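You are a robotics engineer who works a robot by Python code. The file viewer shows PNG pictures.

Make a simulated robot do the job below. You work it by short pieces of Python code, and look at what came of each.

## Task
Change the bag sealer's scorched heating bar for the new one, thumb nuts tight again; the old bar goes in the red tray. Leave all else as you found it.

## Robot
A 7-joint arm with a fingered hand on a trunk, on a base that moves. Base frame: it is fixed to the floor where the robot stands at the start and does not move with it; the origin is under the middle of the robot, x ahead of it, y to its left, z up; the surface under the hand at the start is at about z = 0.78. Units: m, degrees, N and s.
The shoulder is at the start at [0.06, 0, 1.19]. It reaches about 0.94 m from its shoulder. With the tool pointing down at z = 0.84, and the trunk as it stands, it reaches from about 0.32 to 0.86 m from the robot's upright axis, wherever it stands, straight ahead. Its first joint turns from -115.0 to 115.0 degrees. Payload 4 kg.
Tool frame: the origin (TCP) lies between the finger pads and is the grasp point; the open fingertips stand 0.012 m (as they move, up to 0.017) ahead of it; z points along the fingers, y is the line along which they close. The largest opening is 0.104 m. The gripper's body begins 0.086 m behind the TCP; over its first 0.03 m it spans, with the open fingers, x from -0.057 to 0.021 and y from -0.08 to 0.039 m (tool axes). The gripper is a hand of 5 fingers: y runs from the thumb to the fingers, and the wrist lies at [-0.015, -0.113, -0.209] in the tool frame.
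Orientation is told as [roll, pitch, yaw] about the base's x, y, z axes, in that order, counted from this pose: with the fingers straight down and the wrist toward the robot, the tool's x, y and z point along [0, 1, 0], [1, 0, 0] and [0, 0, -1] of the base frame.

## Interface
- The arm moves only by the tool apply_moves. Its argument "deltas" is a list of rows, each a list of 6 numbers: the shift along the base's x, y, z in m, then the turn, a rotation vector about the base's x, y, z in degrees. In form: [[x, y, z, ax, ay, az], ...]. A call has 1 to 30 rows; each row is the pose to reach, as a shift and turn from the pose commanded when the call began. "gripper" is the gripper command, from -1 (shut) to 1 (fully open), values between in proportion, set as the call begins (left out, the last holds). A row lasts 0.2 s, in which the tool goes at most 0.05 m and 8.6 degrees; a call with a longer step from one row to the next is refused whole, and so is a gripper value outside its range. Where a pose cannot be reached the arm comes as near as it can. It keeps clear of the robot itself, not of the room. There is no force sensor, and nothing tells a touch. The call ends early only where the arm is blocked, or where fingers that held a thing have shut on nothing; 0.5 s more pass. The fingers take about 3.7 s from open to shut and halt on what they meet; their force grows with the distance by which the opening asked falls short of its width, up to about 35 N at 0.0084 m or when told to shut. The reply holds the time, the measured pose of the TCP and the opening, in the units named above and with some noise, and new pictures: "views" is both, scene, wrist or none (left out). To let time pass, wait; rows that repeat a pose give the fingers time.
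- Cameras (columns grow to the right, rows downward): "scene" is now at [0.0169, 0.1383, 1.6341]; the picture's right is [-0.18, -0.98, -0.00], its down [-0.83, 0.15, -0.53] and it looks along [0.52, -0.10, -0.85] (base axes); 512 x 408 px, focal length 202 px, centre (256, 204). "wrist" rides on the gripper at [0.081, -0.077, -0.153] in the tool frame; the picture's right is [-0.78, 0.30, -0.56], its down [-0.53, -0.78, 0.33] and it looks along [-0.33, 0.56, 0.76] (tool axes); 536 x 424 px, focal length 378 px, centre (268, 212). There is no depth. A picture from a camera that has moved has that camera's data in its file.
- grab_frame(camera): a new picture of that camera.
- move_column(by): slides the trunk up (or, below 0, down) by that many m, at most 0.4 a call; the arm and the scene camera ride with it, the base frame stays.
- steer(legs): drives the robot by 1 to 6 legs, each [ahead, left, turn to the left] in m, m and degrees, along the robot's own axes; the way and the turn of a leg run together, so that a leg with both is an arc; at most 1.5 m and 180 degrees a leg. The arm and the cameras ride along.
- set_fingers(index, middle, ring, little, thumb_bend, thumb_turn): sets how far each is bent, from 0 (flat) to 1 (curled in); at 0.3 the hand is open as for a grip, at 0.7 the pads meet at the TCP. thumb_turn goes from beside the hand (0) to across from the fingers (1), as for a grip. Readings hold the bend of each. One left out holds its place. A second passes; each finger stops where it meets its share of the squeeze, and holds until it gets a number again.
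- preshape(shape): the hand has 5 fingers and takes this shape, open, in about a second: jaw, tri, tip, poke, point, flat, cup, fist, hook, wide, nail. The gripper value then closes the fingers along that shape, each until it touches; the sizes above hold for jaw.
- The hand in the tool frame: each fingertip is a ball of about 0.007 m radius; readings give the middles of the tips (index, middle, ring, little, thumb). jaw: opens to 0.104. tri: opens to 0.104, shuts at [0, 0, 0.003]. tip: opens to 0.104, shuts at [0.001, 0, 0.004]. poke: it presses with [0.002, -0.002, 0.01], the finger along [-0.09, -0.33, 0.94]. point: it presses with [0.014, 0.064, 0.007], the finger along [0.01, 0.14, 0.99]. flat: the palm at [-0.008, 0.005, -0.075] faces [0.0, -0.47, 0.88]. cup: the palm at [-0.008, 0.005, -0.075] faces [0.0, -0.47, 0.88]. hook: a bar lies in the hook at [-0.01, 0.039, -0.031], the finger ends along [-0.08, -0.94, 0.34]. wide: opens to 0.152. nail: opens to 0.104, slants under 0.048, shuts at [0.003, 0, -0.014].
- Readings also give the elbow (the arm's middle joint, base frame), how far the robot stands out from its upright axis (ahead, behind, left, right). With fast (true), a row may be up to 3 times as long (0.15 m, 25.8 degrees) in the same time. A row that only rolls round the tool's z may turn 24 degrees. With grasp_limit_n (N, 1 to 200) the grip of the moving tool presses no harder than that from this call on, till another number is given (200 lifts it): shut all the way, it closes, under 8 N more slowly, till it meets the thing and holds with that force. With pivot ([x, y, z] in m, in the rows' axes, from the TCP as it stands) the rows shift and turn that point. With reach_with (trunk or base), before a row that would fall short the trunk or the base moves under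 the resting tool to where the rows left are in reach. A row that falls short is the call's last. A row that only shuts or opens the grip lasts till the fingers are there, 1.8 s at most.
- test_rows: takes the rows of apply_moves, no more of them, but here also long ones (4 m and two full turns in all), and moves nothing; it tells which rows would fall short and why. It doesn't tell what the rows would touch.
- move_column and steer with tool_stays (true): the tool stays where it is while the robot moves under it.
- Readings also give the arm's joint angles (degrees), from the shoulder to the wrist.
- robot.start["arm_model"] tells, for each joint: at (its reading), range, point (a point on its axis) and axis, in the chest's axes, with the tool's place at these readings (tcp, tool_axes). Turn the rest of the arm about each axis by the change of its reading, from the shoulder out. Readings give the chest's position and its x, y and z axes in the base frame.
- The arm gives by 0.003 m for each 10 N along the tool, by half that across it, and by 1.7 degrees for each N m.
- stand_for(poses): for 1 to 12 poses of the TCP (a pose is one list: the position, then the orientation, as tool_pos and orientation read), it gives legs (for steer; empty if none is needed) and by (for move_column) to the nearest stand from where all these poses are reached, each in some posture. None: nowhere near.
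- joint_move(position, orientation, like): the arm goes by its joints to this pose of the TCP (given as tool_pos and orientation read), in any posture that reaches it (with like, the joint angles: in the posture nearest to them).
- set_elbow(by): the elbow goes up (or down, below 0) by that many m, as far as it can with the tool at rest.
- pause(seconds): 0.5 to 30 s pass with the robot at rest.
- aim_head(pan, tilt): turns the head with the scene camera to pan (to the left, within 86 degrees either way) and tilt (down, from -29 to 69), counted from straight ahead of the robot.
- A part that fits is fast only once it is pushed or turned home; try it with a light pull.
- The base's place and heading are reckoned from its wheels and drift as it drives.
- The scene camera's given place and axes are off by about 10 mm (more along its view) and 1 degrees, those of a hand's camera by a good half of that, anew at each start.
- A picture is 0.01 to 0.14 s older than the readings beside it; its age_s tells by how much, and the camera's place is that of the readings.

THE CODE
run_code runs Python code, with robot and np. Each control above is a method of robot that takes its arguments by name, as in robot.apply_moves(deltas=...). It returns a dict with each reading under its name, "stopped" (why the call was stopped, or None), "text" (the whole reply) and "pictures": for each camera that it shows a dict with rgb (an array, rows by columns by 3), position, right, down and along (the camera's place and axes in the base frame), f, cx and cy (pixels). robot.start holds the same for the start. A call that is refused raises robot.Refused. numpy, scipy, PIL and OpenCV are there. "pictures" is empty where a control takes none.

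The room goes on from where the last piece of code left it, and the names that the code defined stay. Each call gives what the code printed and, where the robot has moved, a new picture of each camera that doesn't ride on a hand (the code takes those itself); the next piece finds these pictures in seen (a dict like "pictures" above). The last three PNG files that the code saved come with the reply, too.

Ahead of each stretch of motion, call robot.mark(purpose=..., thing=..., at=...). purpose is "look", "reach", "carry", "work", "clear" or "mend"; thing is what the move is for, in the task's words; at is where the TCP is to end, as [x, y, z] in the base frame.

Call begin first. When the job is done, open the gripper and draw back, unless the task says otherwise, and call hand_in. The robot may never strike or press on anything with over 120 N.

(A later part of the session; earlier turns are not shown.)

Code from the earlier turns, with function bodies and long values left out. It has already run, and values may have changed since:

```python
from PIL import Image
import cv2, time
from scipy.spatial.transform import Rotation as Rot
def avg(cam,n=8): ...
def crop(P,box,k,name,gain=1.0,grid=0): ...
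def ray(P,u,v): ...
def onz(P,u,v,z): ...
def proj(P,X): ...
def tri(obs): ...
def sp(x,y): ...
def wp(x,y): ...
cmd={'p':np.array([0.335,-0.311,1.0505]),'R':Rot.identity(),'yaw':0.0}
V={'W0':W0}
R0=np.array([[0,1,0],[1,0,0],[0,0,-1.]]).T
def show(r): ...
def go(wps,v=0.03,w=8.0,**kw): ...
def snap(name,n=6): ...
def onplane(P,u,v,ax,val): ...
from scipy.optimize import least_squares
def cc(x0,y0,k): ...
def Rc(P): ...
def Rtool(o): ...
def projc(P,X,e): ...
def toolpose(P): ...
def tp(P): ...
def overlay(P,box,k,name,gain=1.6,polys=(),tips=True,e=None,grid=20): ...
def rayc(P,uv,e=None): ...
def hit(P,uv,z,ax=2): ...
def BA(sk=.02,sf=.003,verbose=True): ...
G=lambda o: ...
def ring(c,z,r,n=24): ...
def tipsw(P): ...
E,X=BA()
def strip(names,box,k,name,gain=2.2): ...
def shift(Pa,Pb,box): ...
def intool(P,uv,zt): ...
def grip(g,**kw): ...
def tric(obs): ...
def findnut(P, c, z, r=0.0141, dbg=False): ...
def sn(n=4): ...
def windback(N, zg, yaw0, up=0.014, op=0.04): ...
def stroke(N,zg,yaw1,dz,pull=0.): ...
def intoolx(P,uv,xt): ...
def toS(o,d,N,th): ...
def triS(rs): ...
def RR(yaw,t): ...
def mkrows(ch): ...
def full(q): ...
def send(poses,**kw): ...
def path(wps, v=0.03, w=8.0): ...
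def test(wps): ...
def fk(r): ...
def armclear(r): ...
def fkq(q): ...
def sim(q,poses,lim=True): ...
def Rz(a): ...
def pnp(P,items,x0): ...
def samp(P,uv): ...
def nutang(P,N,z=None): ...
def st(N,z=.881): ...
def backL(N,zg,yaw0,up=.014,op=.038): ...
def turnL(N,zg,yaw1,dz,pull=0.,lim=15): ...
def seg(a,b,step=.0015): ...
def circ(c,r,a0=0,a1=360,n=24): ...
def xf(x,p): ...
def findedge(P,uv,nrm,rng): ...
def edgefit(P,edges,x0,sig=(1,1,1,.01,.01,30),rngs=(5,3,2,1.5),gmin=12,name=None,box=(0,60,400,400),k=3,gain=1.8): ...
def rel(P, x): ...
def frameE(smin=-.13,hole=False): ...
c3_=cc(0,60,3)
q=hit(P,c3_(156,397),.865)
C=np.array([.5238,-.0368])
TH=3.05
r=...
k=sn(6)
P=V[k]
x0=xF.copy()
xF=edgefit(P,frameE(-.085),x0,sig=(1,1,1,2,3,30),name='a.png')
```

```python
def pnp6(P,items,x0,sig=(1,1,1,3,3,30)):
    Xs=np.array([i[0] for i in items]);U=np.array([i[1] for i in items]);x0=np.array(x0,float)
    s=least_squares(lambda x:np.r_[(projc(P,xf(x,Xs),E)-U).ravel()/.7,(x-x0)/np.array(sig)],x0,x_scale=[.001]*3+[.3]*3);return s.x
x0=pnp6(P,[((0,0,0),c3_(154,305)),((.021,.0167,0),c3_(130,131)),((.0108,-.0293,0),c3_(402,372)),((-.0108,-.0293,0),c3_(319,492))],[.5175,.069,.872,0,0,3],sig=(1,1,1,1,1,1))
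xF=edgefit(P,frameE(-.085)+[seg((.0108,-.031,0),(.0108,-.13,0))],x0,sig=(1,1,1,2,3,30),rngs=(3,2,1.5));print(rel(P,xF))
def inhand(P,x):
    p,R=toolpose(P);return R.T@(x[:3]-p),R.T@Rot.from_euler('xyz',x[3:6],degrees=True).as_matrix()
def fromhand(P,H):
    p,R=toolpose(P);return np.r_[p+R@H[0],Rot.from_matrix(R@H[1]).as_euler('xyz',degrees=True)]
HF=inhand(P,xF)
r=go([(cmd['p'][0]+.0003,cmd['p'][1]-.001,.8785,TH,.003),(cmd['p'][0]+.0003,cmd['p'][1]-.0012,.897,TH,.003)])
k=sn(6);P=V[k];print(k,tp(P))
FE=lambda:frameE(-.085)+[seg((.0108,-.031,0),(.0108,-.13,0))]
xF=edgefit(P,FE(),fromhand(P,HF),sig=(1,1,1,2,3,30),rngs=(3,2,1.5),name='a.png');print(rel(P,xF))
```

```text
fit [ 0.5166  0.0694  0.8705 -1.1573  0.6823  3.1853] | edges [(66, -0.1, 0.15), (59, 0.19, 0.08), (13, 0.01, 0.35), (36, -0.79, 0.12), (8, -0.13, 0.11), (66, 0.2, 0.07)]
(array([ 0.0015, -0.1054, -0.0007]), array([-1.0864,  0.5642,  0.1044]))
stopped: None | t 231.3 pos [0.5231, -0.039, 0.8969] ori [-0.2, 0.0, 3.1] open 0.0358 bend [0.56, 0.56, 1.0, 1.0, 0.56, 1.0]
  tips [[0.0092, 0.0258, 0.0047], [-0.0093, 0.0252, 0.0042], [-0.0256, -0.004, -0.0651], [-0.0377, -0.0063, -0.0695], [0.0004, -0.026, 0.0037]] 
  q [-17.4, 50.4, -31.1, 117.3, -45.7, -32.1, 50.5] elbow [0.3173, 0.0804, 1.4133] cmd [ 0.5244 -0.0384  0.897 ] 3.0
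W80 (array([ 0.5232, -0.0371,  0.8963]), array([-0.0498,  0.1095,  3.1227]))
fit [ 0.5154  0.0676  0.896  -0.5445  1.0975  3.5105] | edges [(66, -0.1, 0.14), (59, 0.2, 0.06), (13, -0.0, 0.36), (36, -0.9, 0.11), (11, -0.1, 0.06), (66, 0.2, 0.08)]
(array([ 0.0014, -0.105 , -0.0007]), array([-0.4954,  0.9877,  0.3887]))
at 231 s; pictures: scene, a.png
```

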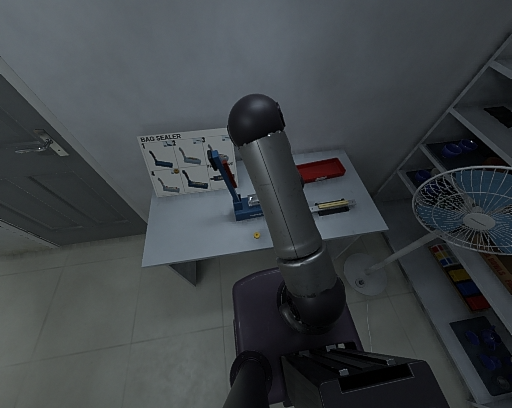

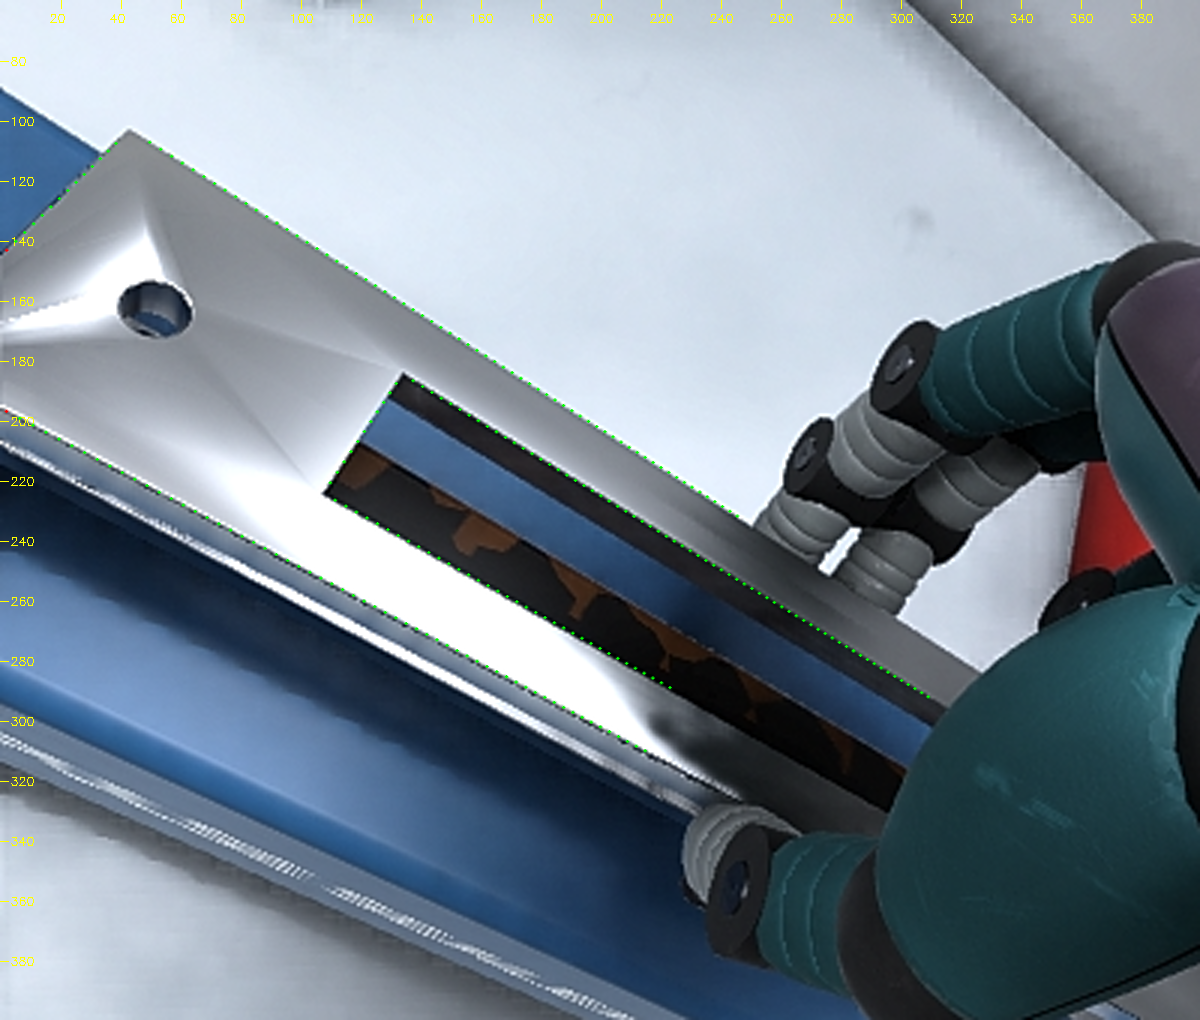

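```python
HF=inhand(P,xF);PF=np.array([.3908,-.0315])
wp_=[(.50,-.037,.903,TH),(.42,-.033,.895,TH),(.397,-.032,.87,3.2),(*PF,.815,3.3,.02),(*PF,.8005,3.3,.004)]
assert test(wp_)
r=go(wp_,v=.025)
k=sn(6);P=V[k];print(k,tp(P))
xF=edgefit(P,FE(),fromhand(P,HF),sig=(1,1,1,2,3,30),rngs=(3,2,1.5),name='a.png');print(rel(P,xF))
S=avg('scene',6);crop(S,(220,170,340,260),8,'b.png',1.8,10);
```

```text
every row is in reach
stopped: None | t 234.7 pos [0.3905, -0.0315, 0.8018] ori [-0.2, -0.1, 3.1] open 0.0358 bend [0.56, 0.56, 1.0, 1.0, 0.56, 1.0]
  tips [[0.0092, 0.0258, 0.0047], [-0.0093, 0.0252, 0.0042], [-0.0256, -0.004, -0.0651], [-0.0377, -0.0063, -0.0695], [0.0004, -0.026, 0.0037]] 
  q [-21.0, 71.6, -28.8, 131.6, -19.2, -60.8, 32.6] elbow [0.3711, 0.1183, 1.3036] cmd [ 0.3908 -0.0315  0.8005] 3.3
W81 (array([ 0.3916, -0.0296,  0.801 ]), array([-0.1387, -0.038 ,  3.1083]))
fit [ 0.3833  0.075   0.8029 -0.2021  1.6137  3.4682] | edges [(66, -0.09, 0.09), (59, 0.19, 0.08), (13, 0.1, 0.07), (34, -1.1, 0.17), (11, 0.01, 0.12), (45, 0.31, 0.07)]
(array([ 0.002 , -0.1049, -0.0021]), array([-0.0631,  1.6508,  0.3639]))
at 235 s; pictures: scene, a.png, b.png
```

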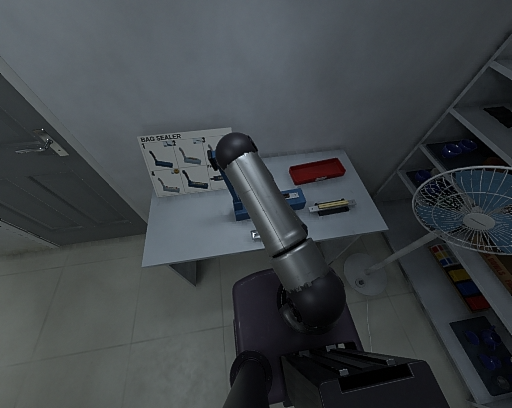

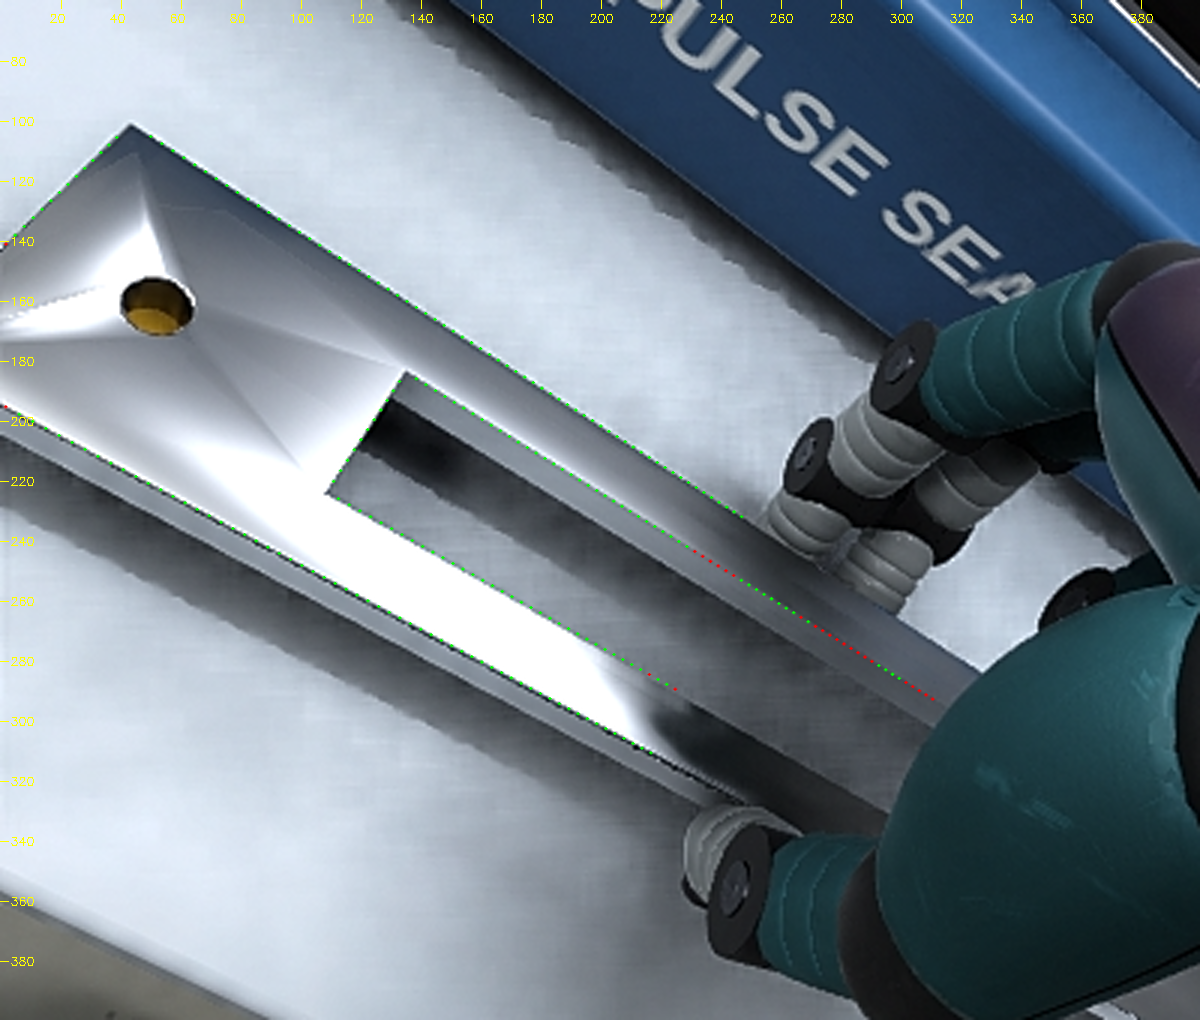

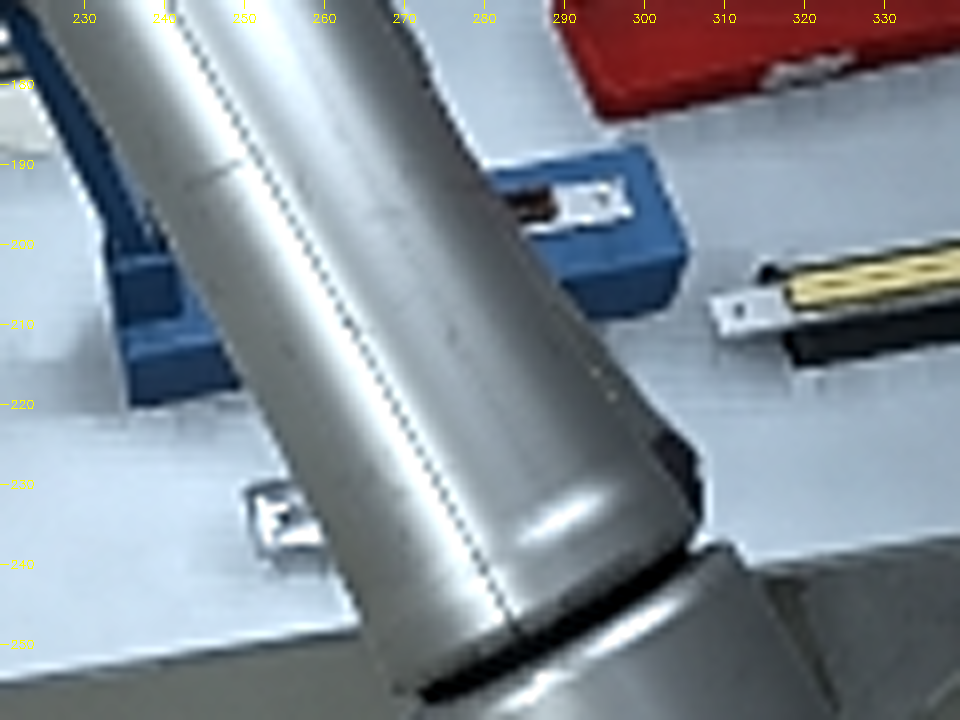

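```python
robot.mark(purpose='clear',thing='clamp frame',at=[*PF,0.835])
r=send([(*PF,.8008,3.3)]*4+path([(*PF,.803,3.3),(*PF,.835,3.3,.012)]),gripper=G(.058));show(r)
k=sn(6);P=V[k];xFp=edgefit(P,FE(),[.3833,.074,.802,0,0,3.5],rngs=(5,3,2,1.5),name='a.png');print(k,rel(P,xFp))
robot.mark(purpose='reach',thing='scorched heating bar',at=[*C,0.870])
r=go([(.403,-.032,.885,3.2),(.47,-.035,.908,TH),(*C,.893,TH,.02)])
k=sn(8);P=V[k];print(k,tp(P));crop(P,(0,60,400,400),3,'b.png',1.8,20);
```

```text
stopped: None | t 237.7 pos [0.3905, -0.0318, 0.8343] ori [-0.2, 0.0, 3.1] open 0.0581 bend [0.47, 0.48, 0.95, 0.96, 0.48, 1.0]
  tips [[0.01, 0.0357, 0.0043], [-0.0096, 0.0363, 0.0037], [-0.0247, -0.0074, -0.0557], [-0.0367, -0.0079, -0.0622], [0.0005, -0.0373, 0.003]] 
  q [-21.4, 64.8, -31.1, 135.1, -23.3, -58.1, 33.2] elbow [0.355, 0.1165, 1.3404] cmd [ 0.3908 -0.0315  0.835 ] 3.3
fit [0.382  0.0742 0.8022 0.0005 0.0009 3.4676] | edges [(66, -0.1, 0.1), (59, 0.2, 0.07), (12, 0.39, 0.14), (36, -0.8, 0.15), (11, -0.5, 0.07), (66, 0.2, 0.07)]
W82 (array([ 0.0006, -0.1052,  0.0322]), array([ 0.161 , -0.0259,  0.3762]))
stopped: None | t 239.7 pos [0.5211, -0.0368, 0.8929] ori [-0.3, 0.1, 3.2] open 0.0578 bend [0.47, 0.48, 0.95, 0.96, 0.48, 1.0]
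  tips [[0.01, 0.0357, 0.0043], [-0.0096, 0.0363, 0.0037], [-0.0247, -0.0074, -0.0557], [-0.0367, -0.0079, -0.0622], [0.0005, -0.0373, 0.003]] 
  q [-18.1, 51.2, -31.9, 117.5, -45.4, -33.0, 50.8] elbow [0.32, 0.0834, 1.411] cmd [ 0.5238 -0.0368  0.893 ] 3.0
W83 (array([ 0.5207, -0.0368,  0.893 ]), array([-0.061 ,  0.1464,  3.1107]))
at 240 s; pictures: scene, a.png, b.png
```

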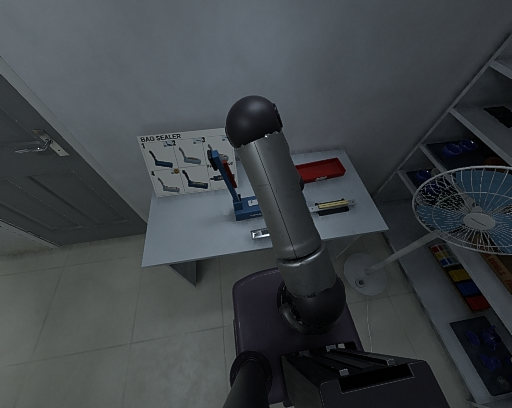

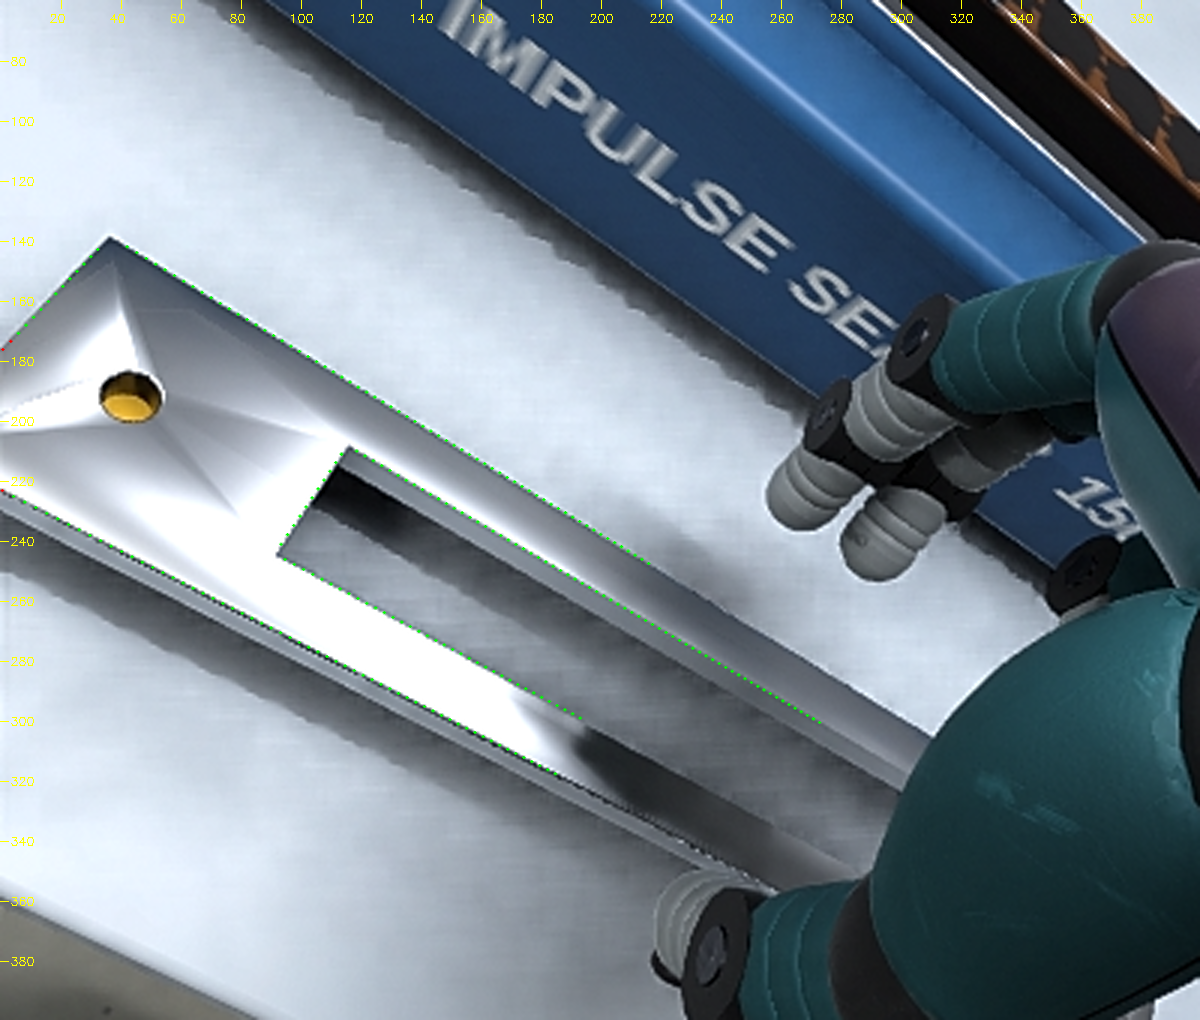

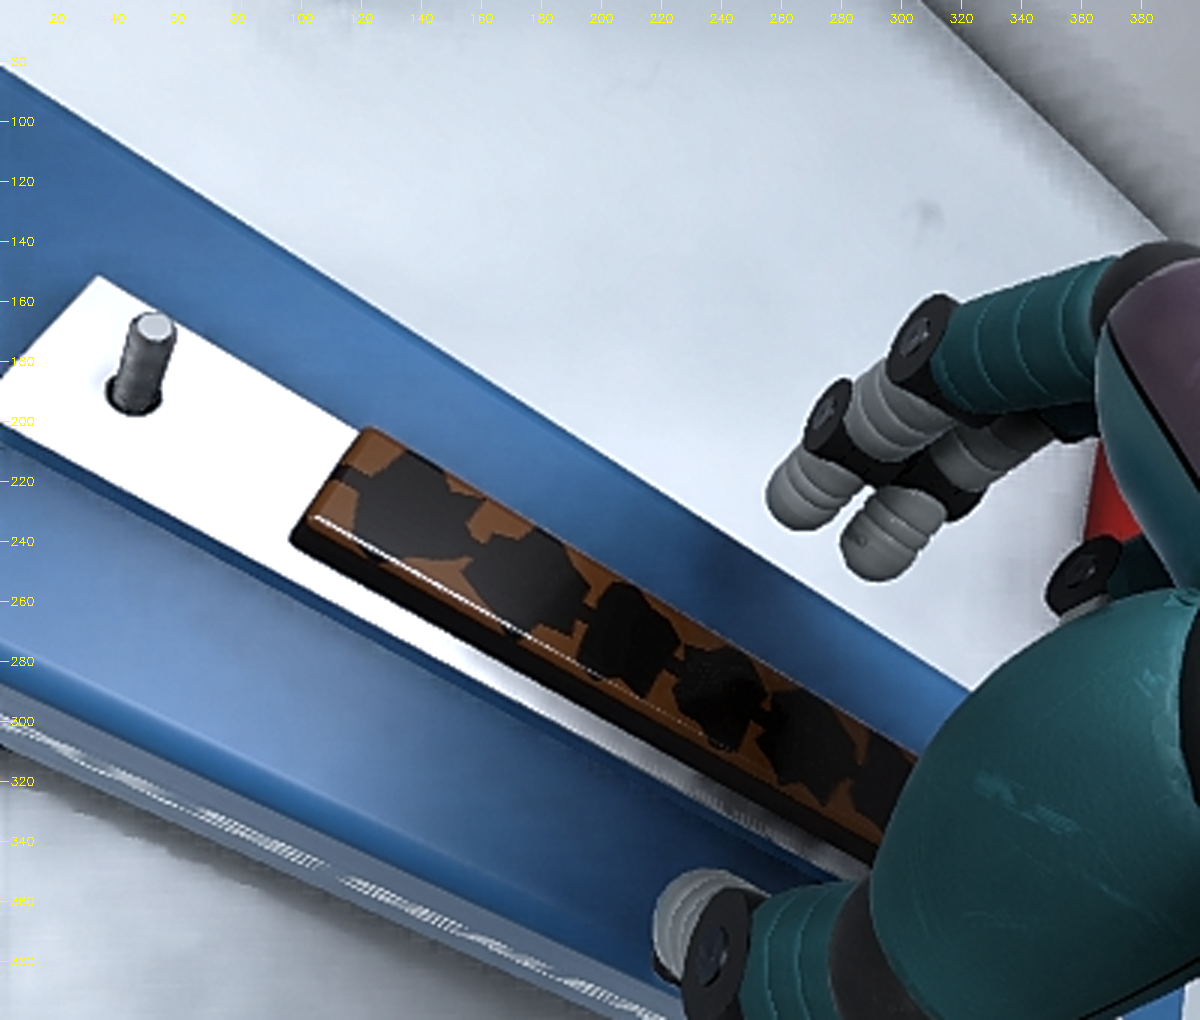

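```python
def barE(smin=-.085,hole=False):
    e=[seg((.014,.013,0),(.014,.002,0)),seg((.014,-.010,0),(.014,-.027,0)),seg((-.014,.013,0),(-.014,smin,0)),seg((-.012,.015,0),(.012,.015,0)),seg((-.009,-.034,0),(-.009,smin,0)),seg((.0088,-.034,.013),(.0088,smin,.013))]
    if hole: e.append(circ((0,0,0),.004))
    return e
P=V['W83']
x0=pnp6(P,[((0,0,0),c3_(133,392)),((.014,.015,0),c3_(99,277)),((-.009,-.030,0),c3_(286,541))],[.5175,.069,.857,0,0,3],sig=(1,1,.001,.01,.01,.3));print(x0)
xB=edgefit(P,barE(-.12),x0,rngs=(3,2,1.5),name='a.png');print(rel(P,xB))
print('stud top',hit(P,c3_(153,327),.8797))
for p,z in [((3,69),.848),((960,684),.848),((3,750),.783),((590,1015),.783)]: print(Rz(xB[5]).T@(hit(P,c3_(*p),z)-xB[:3]))
r=go([(C[0]+.0007,C[1],.877,TH,.006),(C[0]+.0007,C[1],.8705,TH,.003)],gripper=G(.036))
k=sn(6);P=V[k];print(k,tp(P))
xB=edgefit(P,barE(),xB,rngs=(4,3,2,1.5),name='b.png');print(rel(P,xB))
```

```text
[ 0.5159  0.0687  0.8568 -0.0001  0.      3.0683]
fit [ 0.5146  0.0674  0.8617 -0.0002  0.0008  2.8089] | edges [(1, -2.02, 0.0), (85, 0.25, 0.22), (12, 0.01, 0.07), (57, -0.68, 0.17), (57, 0.08, 0.13)]
(array([ 0.001 , -0.1043,  0.0313]), array([ 0.0616, -0.1453, -0.302 ]))
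stud top [0.5164 0.0692 0.8797]
[ 0.0422  0.0493 -0.0137]
[ 0.0435 -0.1682 -0.0137]
[-0.0416 -0.0101 -0.0787]
[-0.0418 -0.14   -0.0787]
stopped: None | t 241.3 pos [0.5253, -0.0354, 0.8701] ori [-0.3, 0.1, 3.2] open 0.0345 bend [0.56, 0.56, 0.95, 0.96, 0.57, 1.0]
  tips [[0.009, 0.0252, 0.0044], [-0.0092, 0.0249, 0.0042], [-0.0247, -0.0074, -0.0557], [-0.0372, -0.0078, -0.0617], [-0.0001, -0.0261, 0.0029]] 
  q [-18.4, 55.6, -31.4, 115.9, -41.3, -34.8, 48.9] elbow [0.3325, 0.0888, 1.3873] cmd [ 0.5245 -0.0368  0.8705] 3.0
W84 (array([ 0.5243, -0.0346,  0.8709]), array([-0.0924,  0.0868,  3.1541]))
fit [ 0.5155  0.0677  0.8615 -0.0002  0.0013  2.8286] | edges [(3, -0.14, 0.75), (63, 0.23, 0.19), (12, 0.05, 0.2), (34, -0.85, 0.13), (32, 0.15, 0.33)]
(array([ 0.0038, -0.1026,  0.0094]), array([ 0.0927, -0.085 , -0.3257]))
at 241 s; pictures: scene, a.png, b.png
```

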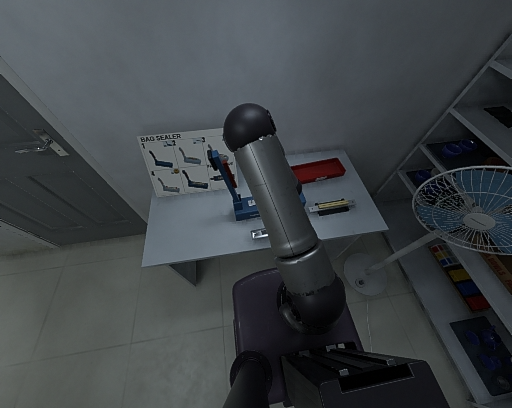

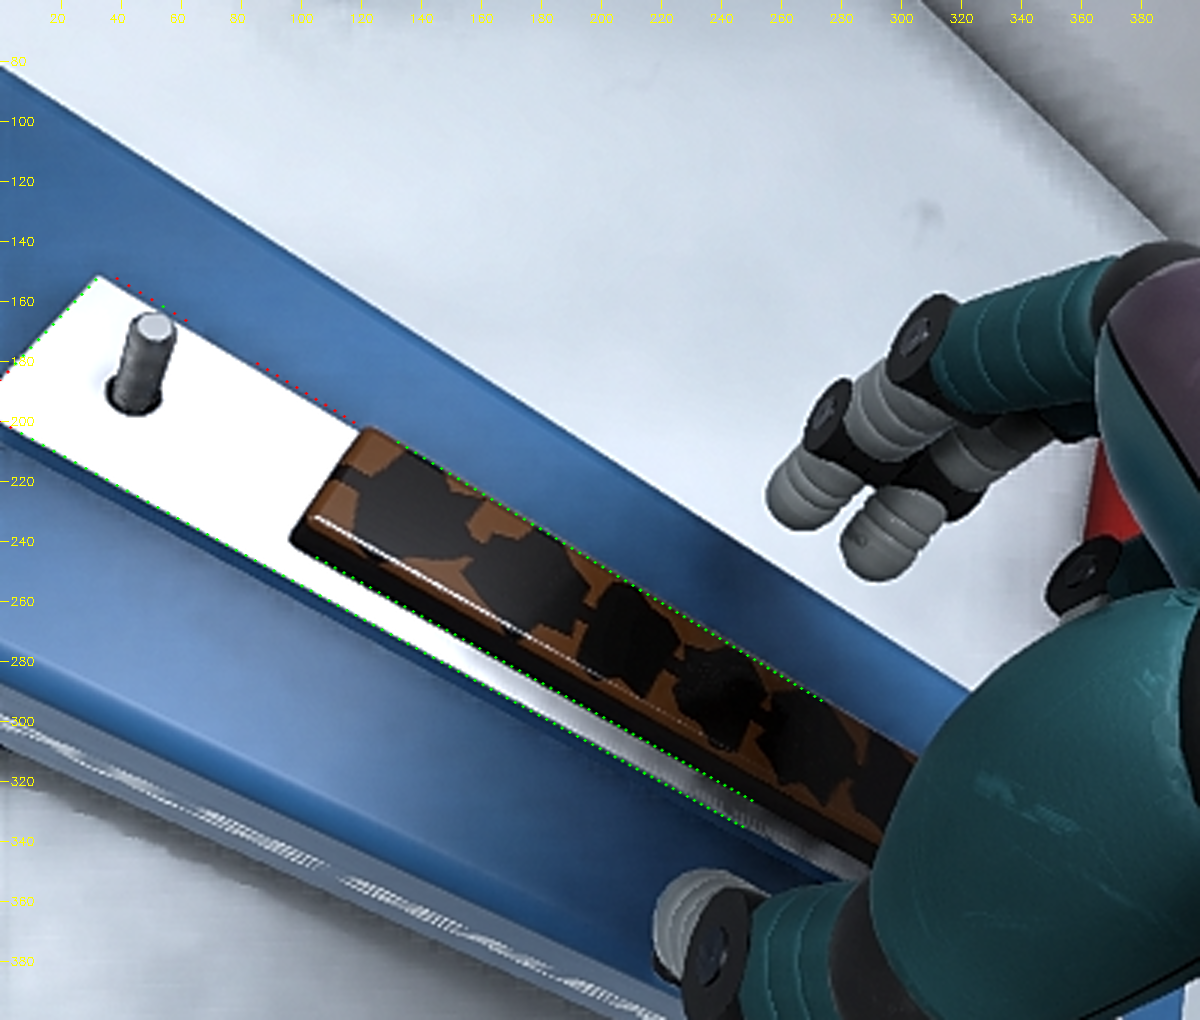

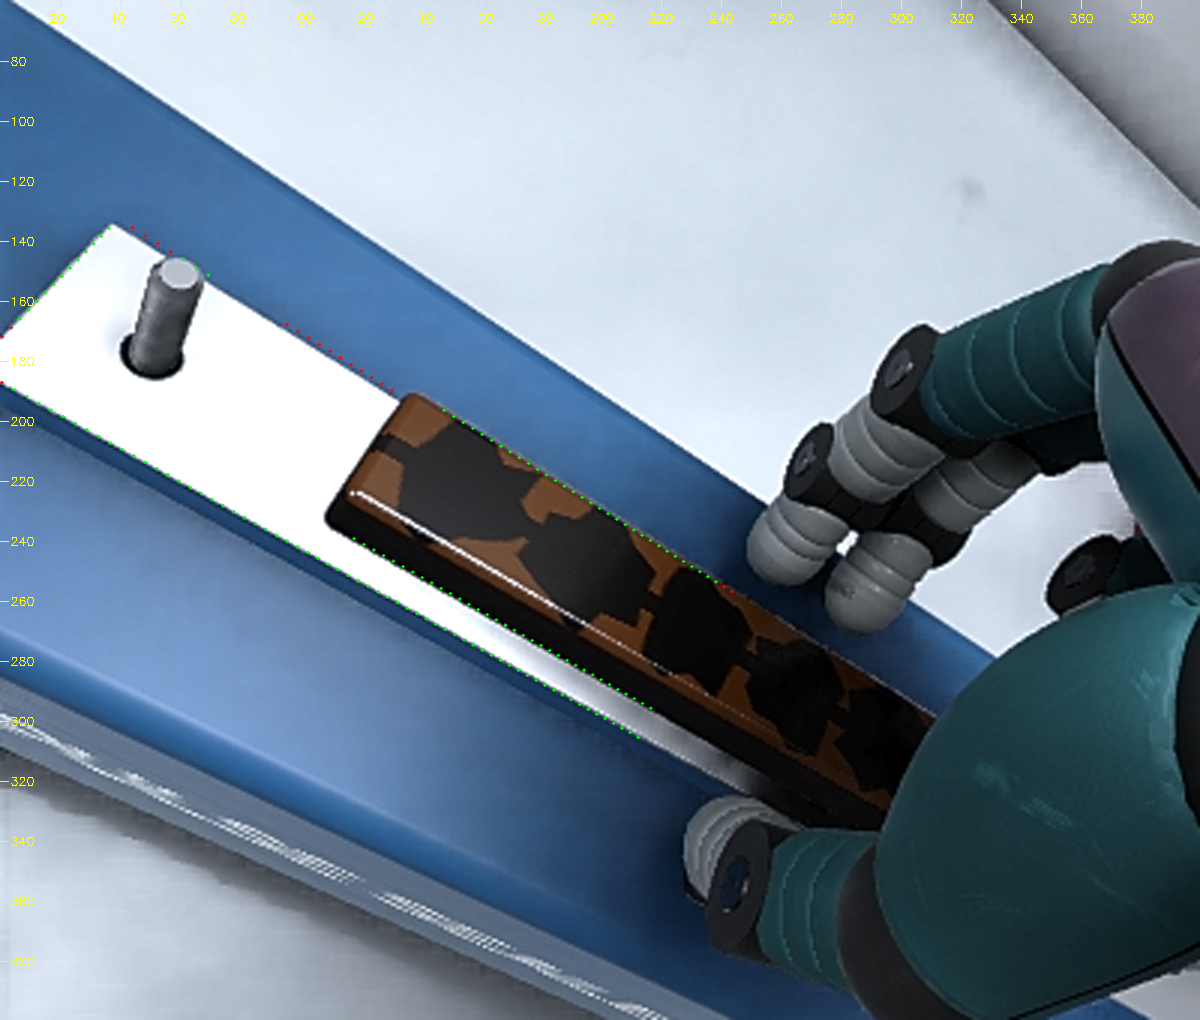

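```python
plateE=lambda smin=-.085:barE(smin)[:4]
def objray(P,uv,x):
    o,d=rayc(P,uv);R=Rot.from_euler('xyz',x[3:6],degrees=True).as_matrix();return R.T@(o-x[:3]),R.T@d
def objhit(P,uv,x,ax,val):
    o,d=objray(P,uv,x);return o+d*(val-o[ax])/d[ax]
def measure(P,x,e,ax,val,rng=3):
    p,t=e;uv=projc(P,xf(x,p),E);d=projc(P,xf(x,p+t*1e-4),E)-uv;d/=np.linalg.norm(d,axis=1)[:,None];nrm=np.stack([-d[:,1],d[:,0]],1)
    m,g,ok=findedge(P,uv,nrm,rng);q=np.array([objhit(P,u,x,ax,val) for u in m[ok&(g>8)]]);return q
print('frame thickness',np.median(measure(V['W82'],xFp,seg((.0108,-.06,-.008),(.0108,-.1,-.008)),0,.0108),0))
for kk in ['W83','W84']:
    P=V[kk];x=edgefit(P,plateE()+[circ((0,0,0),.004,100,270,12)],[.5165,.0687,.857,0,0,3],rngs=(4,3,2,1.5));print(rel(P,x))
    print(' ridge base',np.median(measure(P,x,seg((-.009,-.034,0),(-.009,-.08,0)),2,0),0),' ridge back top',np.median(measure(P,x,seg((.009,-.034,.014),(.009,-.08,.014)),0,.009),0))
    q=measure(P,x,circ((0,0,0),.004,100,270,12),2,0,2);print(' hole r',np.linalg.norm(q,axis=1).round(4))
xB=x
P=V['W82'];xs=np.array([.5175,.0685,.857,0,0,3.])
for nm,p,t in [('plate front top',(1000,113),-.014),('plate front bottom',(985,130),-.014),('ridge base',(1015,102),-.009),('ridge front top',(1050,70),-.0085),('ridge back top',(1080,42),.0085)]: print(nm,objhit(P,c3_(*p),xs,0,t))
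crop(V['W82'],(270,30,400,150),9,'a.png',2.2,10);crop(V['W8'],(0,40,180,230),6,'b.png',1.5,20);
```

```text
frame thickness [ 0.0108 -0.0802 -0.0089]
fit [ 0.5172  0.0693  0.8535  0.     -0.      2.9756] | edges [(7, -0.0, 0.1), (11, -0.1, 0.05), (62, 0.0, 0.07), (12, 0.0, 0.04), (12, 0.15, 0.13)]
(array([-0.002 , -0.1062,  0.0395]), array([ 0.0614, -0.1463, -0.1352]))
 ridge base [-0.0094 -0.057   0.    ]  ridge back top [ 0.009  -0.0568  0.0149]
 hole r [0.004  0.004  0.0039 0.004  0.004  0.0039 0.004  0.004  0.0039 0.004  0.0039 0.0038]
fit [ 0.5178  0.0695  0.8547  0.     -0.0001  2.9797] | edges [(4, 0.05, 0.04), (11, 0.03, 0.05), (63, -0.0, 0.06), (12, -0.05, 0.18), (12, 0.12, 0.09)]
(array([ 0.0011, -0.1043,  0.0162]), array([ 0.0927, -0.0866, -0.1746]))
 ridge base [-0.0094 -0.057   0.    ]  ridge back top [ 0.009  -0.0569  0.0148]
 hole r [0.004  0.004  0.004  0.004  0.004  0.004  0.004  0.0039 0.004  0.004  0.0039 0.0039]
plate front top [-0.014  -0.083  -0.0001]
plate front bottom [-0.014  -0.0838 -0.0054]
ridge base [-0.009  -0.085   0.0008]
ridge front top [-0.0085 -0.0847  0.0109]
ridge back top [ 0.0085 -0.0902  0.0101]
at 241 s; pictures: a.png, b.png
```

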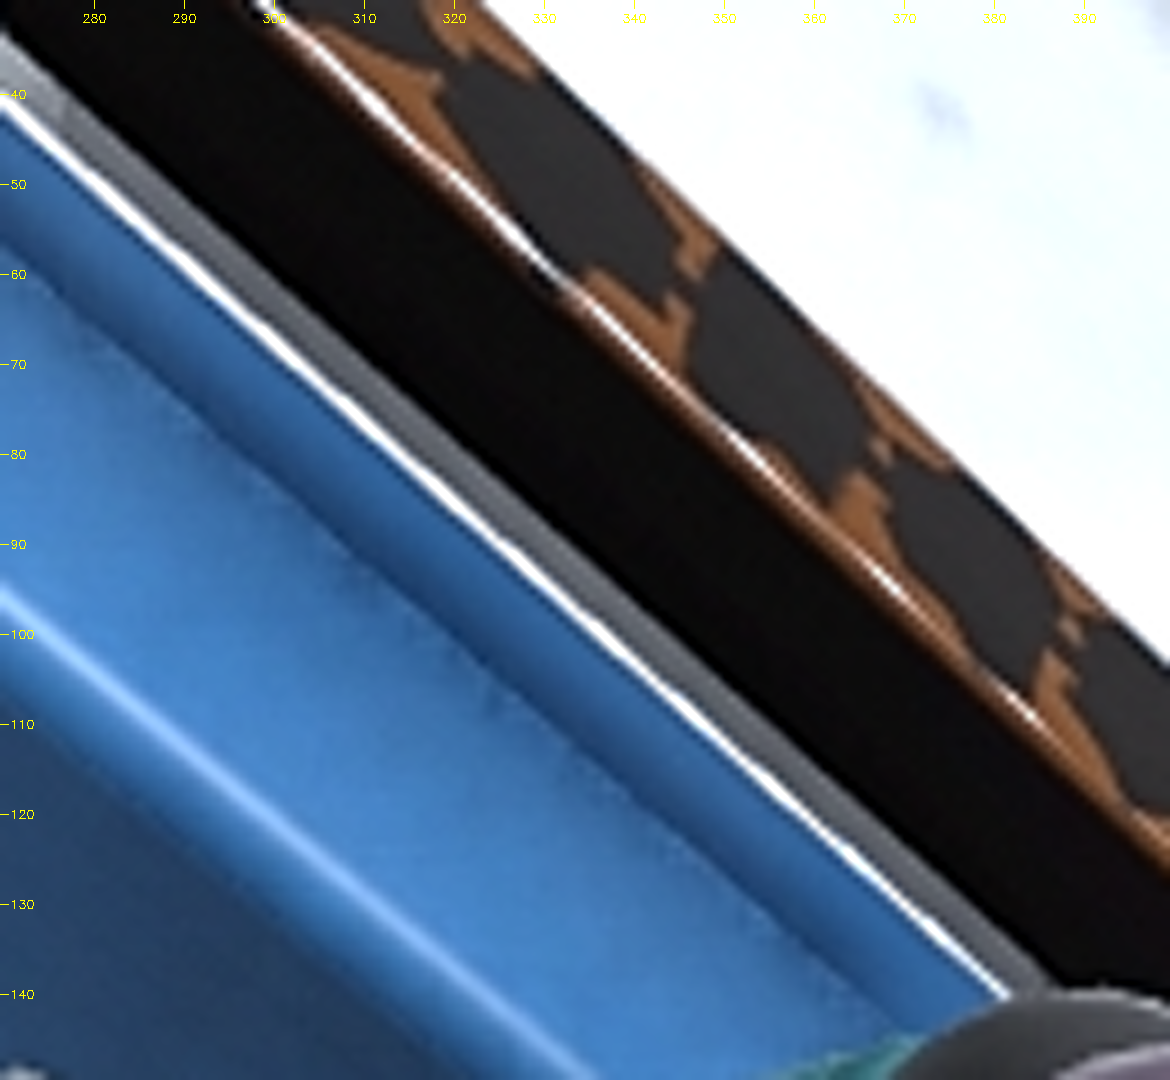

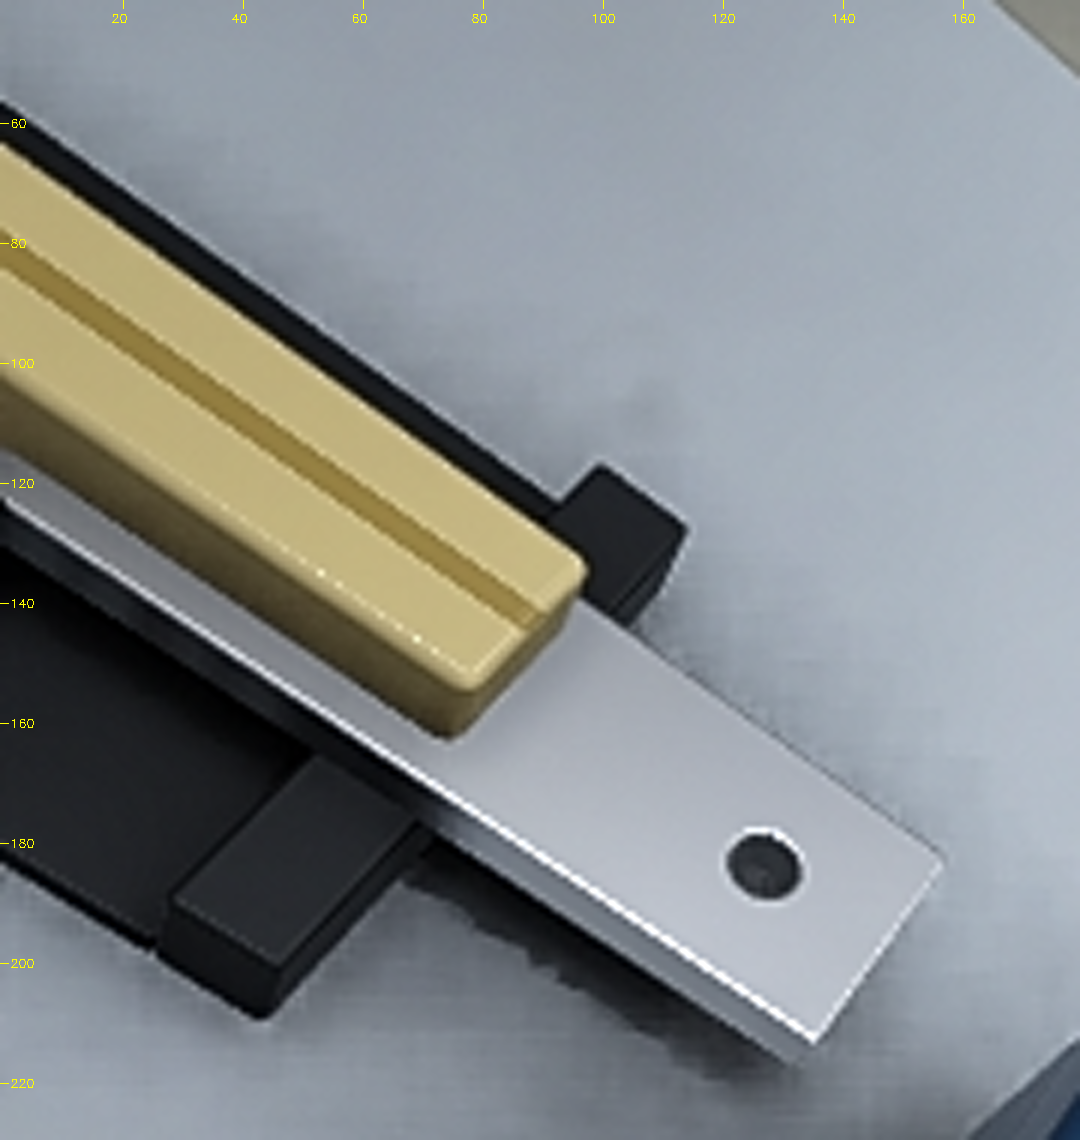

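```python
def barE(smin=-.085,hole=False):
    e=[seg((.0139,.013,0),(.0139,.002,0)),seg((.0139,-.010,0),(.0139,-.027,0)),seg((-.0139,.013,0),(-.0139,smin,0)),seg((-.012,.0149,0),(.012,.0149,0)),seg((-.0093,-.034,0),(-.0093,smin,0)),seg((.0093,-.034,.014),(.0093,smin,.014))]
    if hole: e.append(circ((0,0,0),.004))
    return e
xB=edgefit(V['W84'],barE(),xB,rngs=(2,1.5));print(rel(V['W84'],xB))
q=(.5235,-.0378,.8677,TH)
r=send([q]*5,gripper=-1,grasp_limit_n=16);show(r)
k=sn(6);P=V[k];print(k,tp(P))
xB=edgefit(P,barE(),xB,sig=(1,1,1,1,1,30),rngs=(4,3,2,1.5),name='a.png');print(rel(P,xB));HB=inhand(P,xB)
robot.mark(purpose='carry',thing='scorched heating bar',at=[.69,-.30,0.80])
if r['opening']>.01: r=go([(*q[:2],.8785,TH,.003)])
k=sn(6);P=V[k];print(k,tp(P))
xB=edgefit(P,barE(),fromhand(P,HB),sig=(1,1,1,1,1,30),rngs=(4,3,2,1.5),name='b.png');print(rel(P,xB))
```

```text
fit [ 0.5173  0.0692  0.8559  0.0002 -0.0001  2.9835] | edges [(4, 0.03, 0.04), (11, 0.01, 0.04), (63, 0.0, 0.07), (12, -0.05, 0.17), (34, -0.0, 0.07), (34, 0.0, 0.28)]
(array([ 0.0016, -0.104 ,  0.015 ]), array([ 0.0929, -0.0867, -0.1707]))
stopped: None | t 242.8 pos [0.5258, -0.0367, 0.8682] ori [-0.2, -0.1, 3.0] open 0.0165 bend [0.64, 0.64, 0.98, 0.99, 0.62, 1.0]
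  tips [[0.0077, 0.0142, 0.0043], [-0.0086, 0.0146, 0.0038], [-0.0247, -0.0061, -0.0599], [-0.0362, -0.0066, -0.0662], [-0.0009, -0.0173, 0.0026]] 
  q [-18.3, 56.2, -31.5, 115.7, -40.6, -35.4, 48.5] elbow [0.3358, 0.0916, 1.3837] cmd [ 0.5235 -0.0378  0.8677] 3.0
W85 (array([ 0.5244, -0.0369,  0.8676]), array([-0.1269, -0.1355,  3.038 ]))
fit [ 0.5173  0.0692  0.8559  0.0002 -0.0001  2.9835] | edges []
(array([ 0.0015, -0.1064,  0.0116]), array([ 0.127 ,  0.1355, -0.0541]))
stopped: None | t 244.1 pos [0.525, -0.039, 0.8757] ori [-0.2, 0.0, 3.0] open 0.0133 bend [0.64, 0.63, 1.0, 1.0, 0.64, 1.0]
  tips [[0.009, 0.0146, 0.0054], [-0.0095, 0.0145, 0.0054], [-0.0247, -0.0038, -0.065], [-0.0376, -0.0067, -0.0695], [0.0002, -0.015, 0.0029]] 
  q [-18.0, 54.3, -31.4, 116.4, -42.2, -34.5, 49.0] elbow [0.3298, 0.0877, 1.3965] cmd [ 0.5235 -0.0378  0.8785] 3.0
W86 (array([ 0.5242, -0.0381,  0.8763]), array([-0.0105, -0.0132,  3.0072]))
fit [0.5169 0.0674 0.8631 0.1789 2.7487 2.9973] | edges [(7, -0.09, 0.07), (11, -0.1, 0.04), (61, -0.1, 0.09), (11, 0.0, 0.11), (34, 0.2, 0.07), (34, 0.0, 0.16)]
(array([ 0.0012, -0.1057,  0.0136]), array([ 0.1893,  2.7619, -0.0094]))
at 244 s; pictures: scene, a.png, b.png
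```

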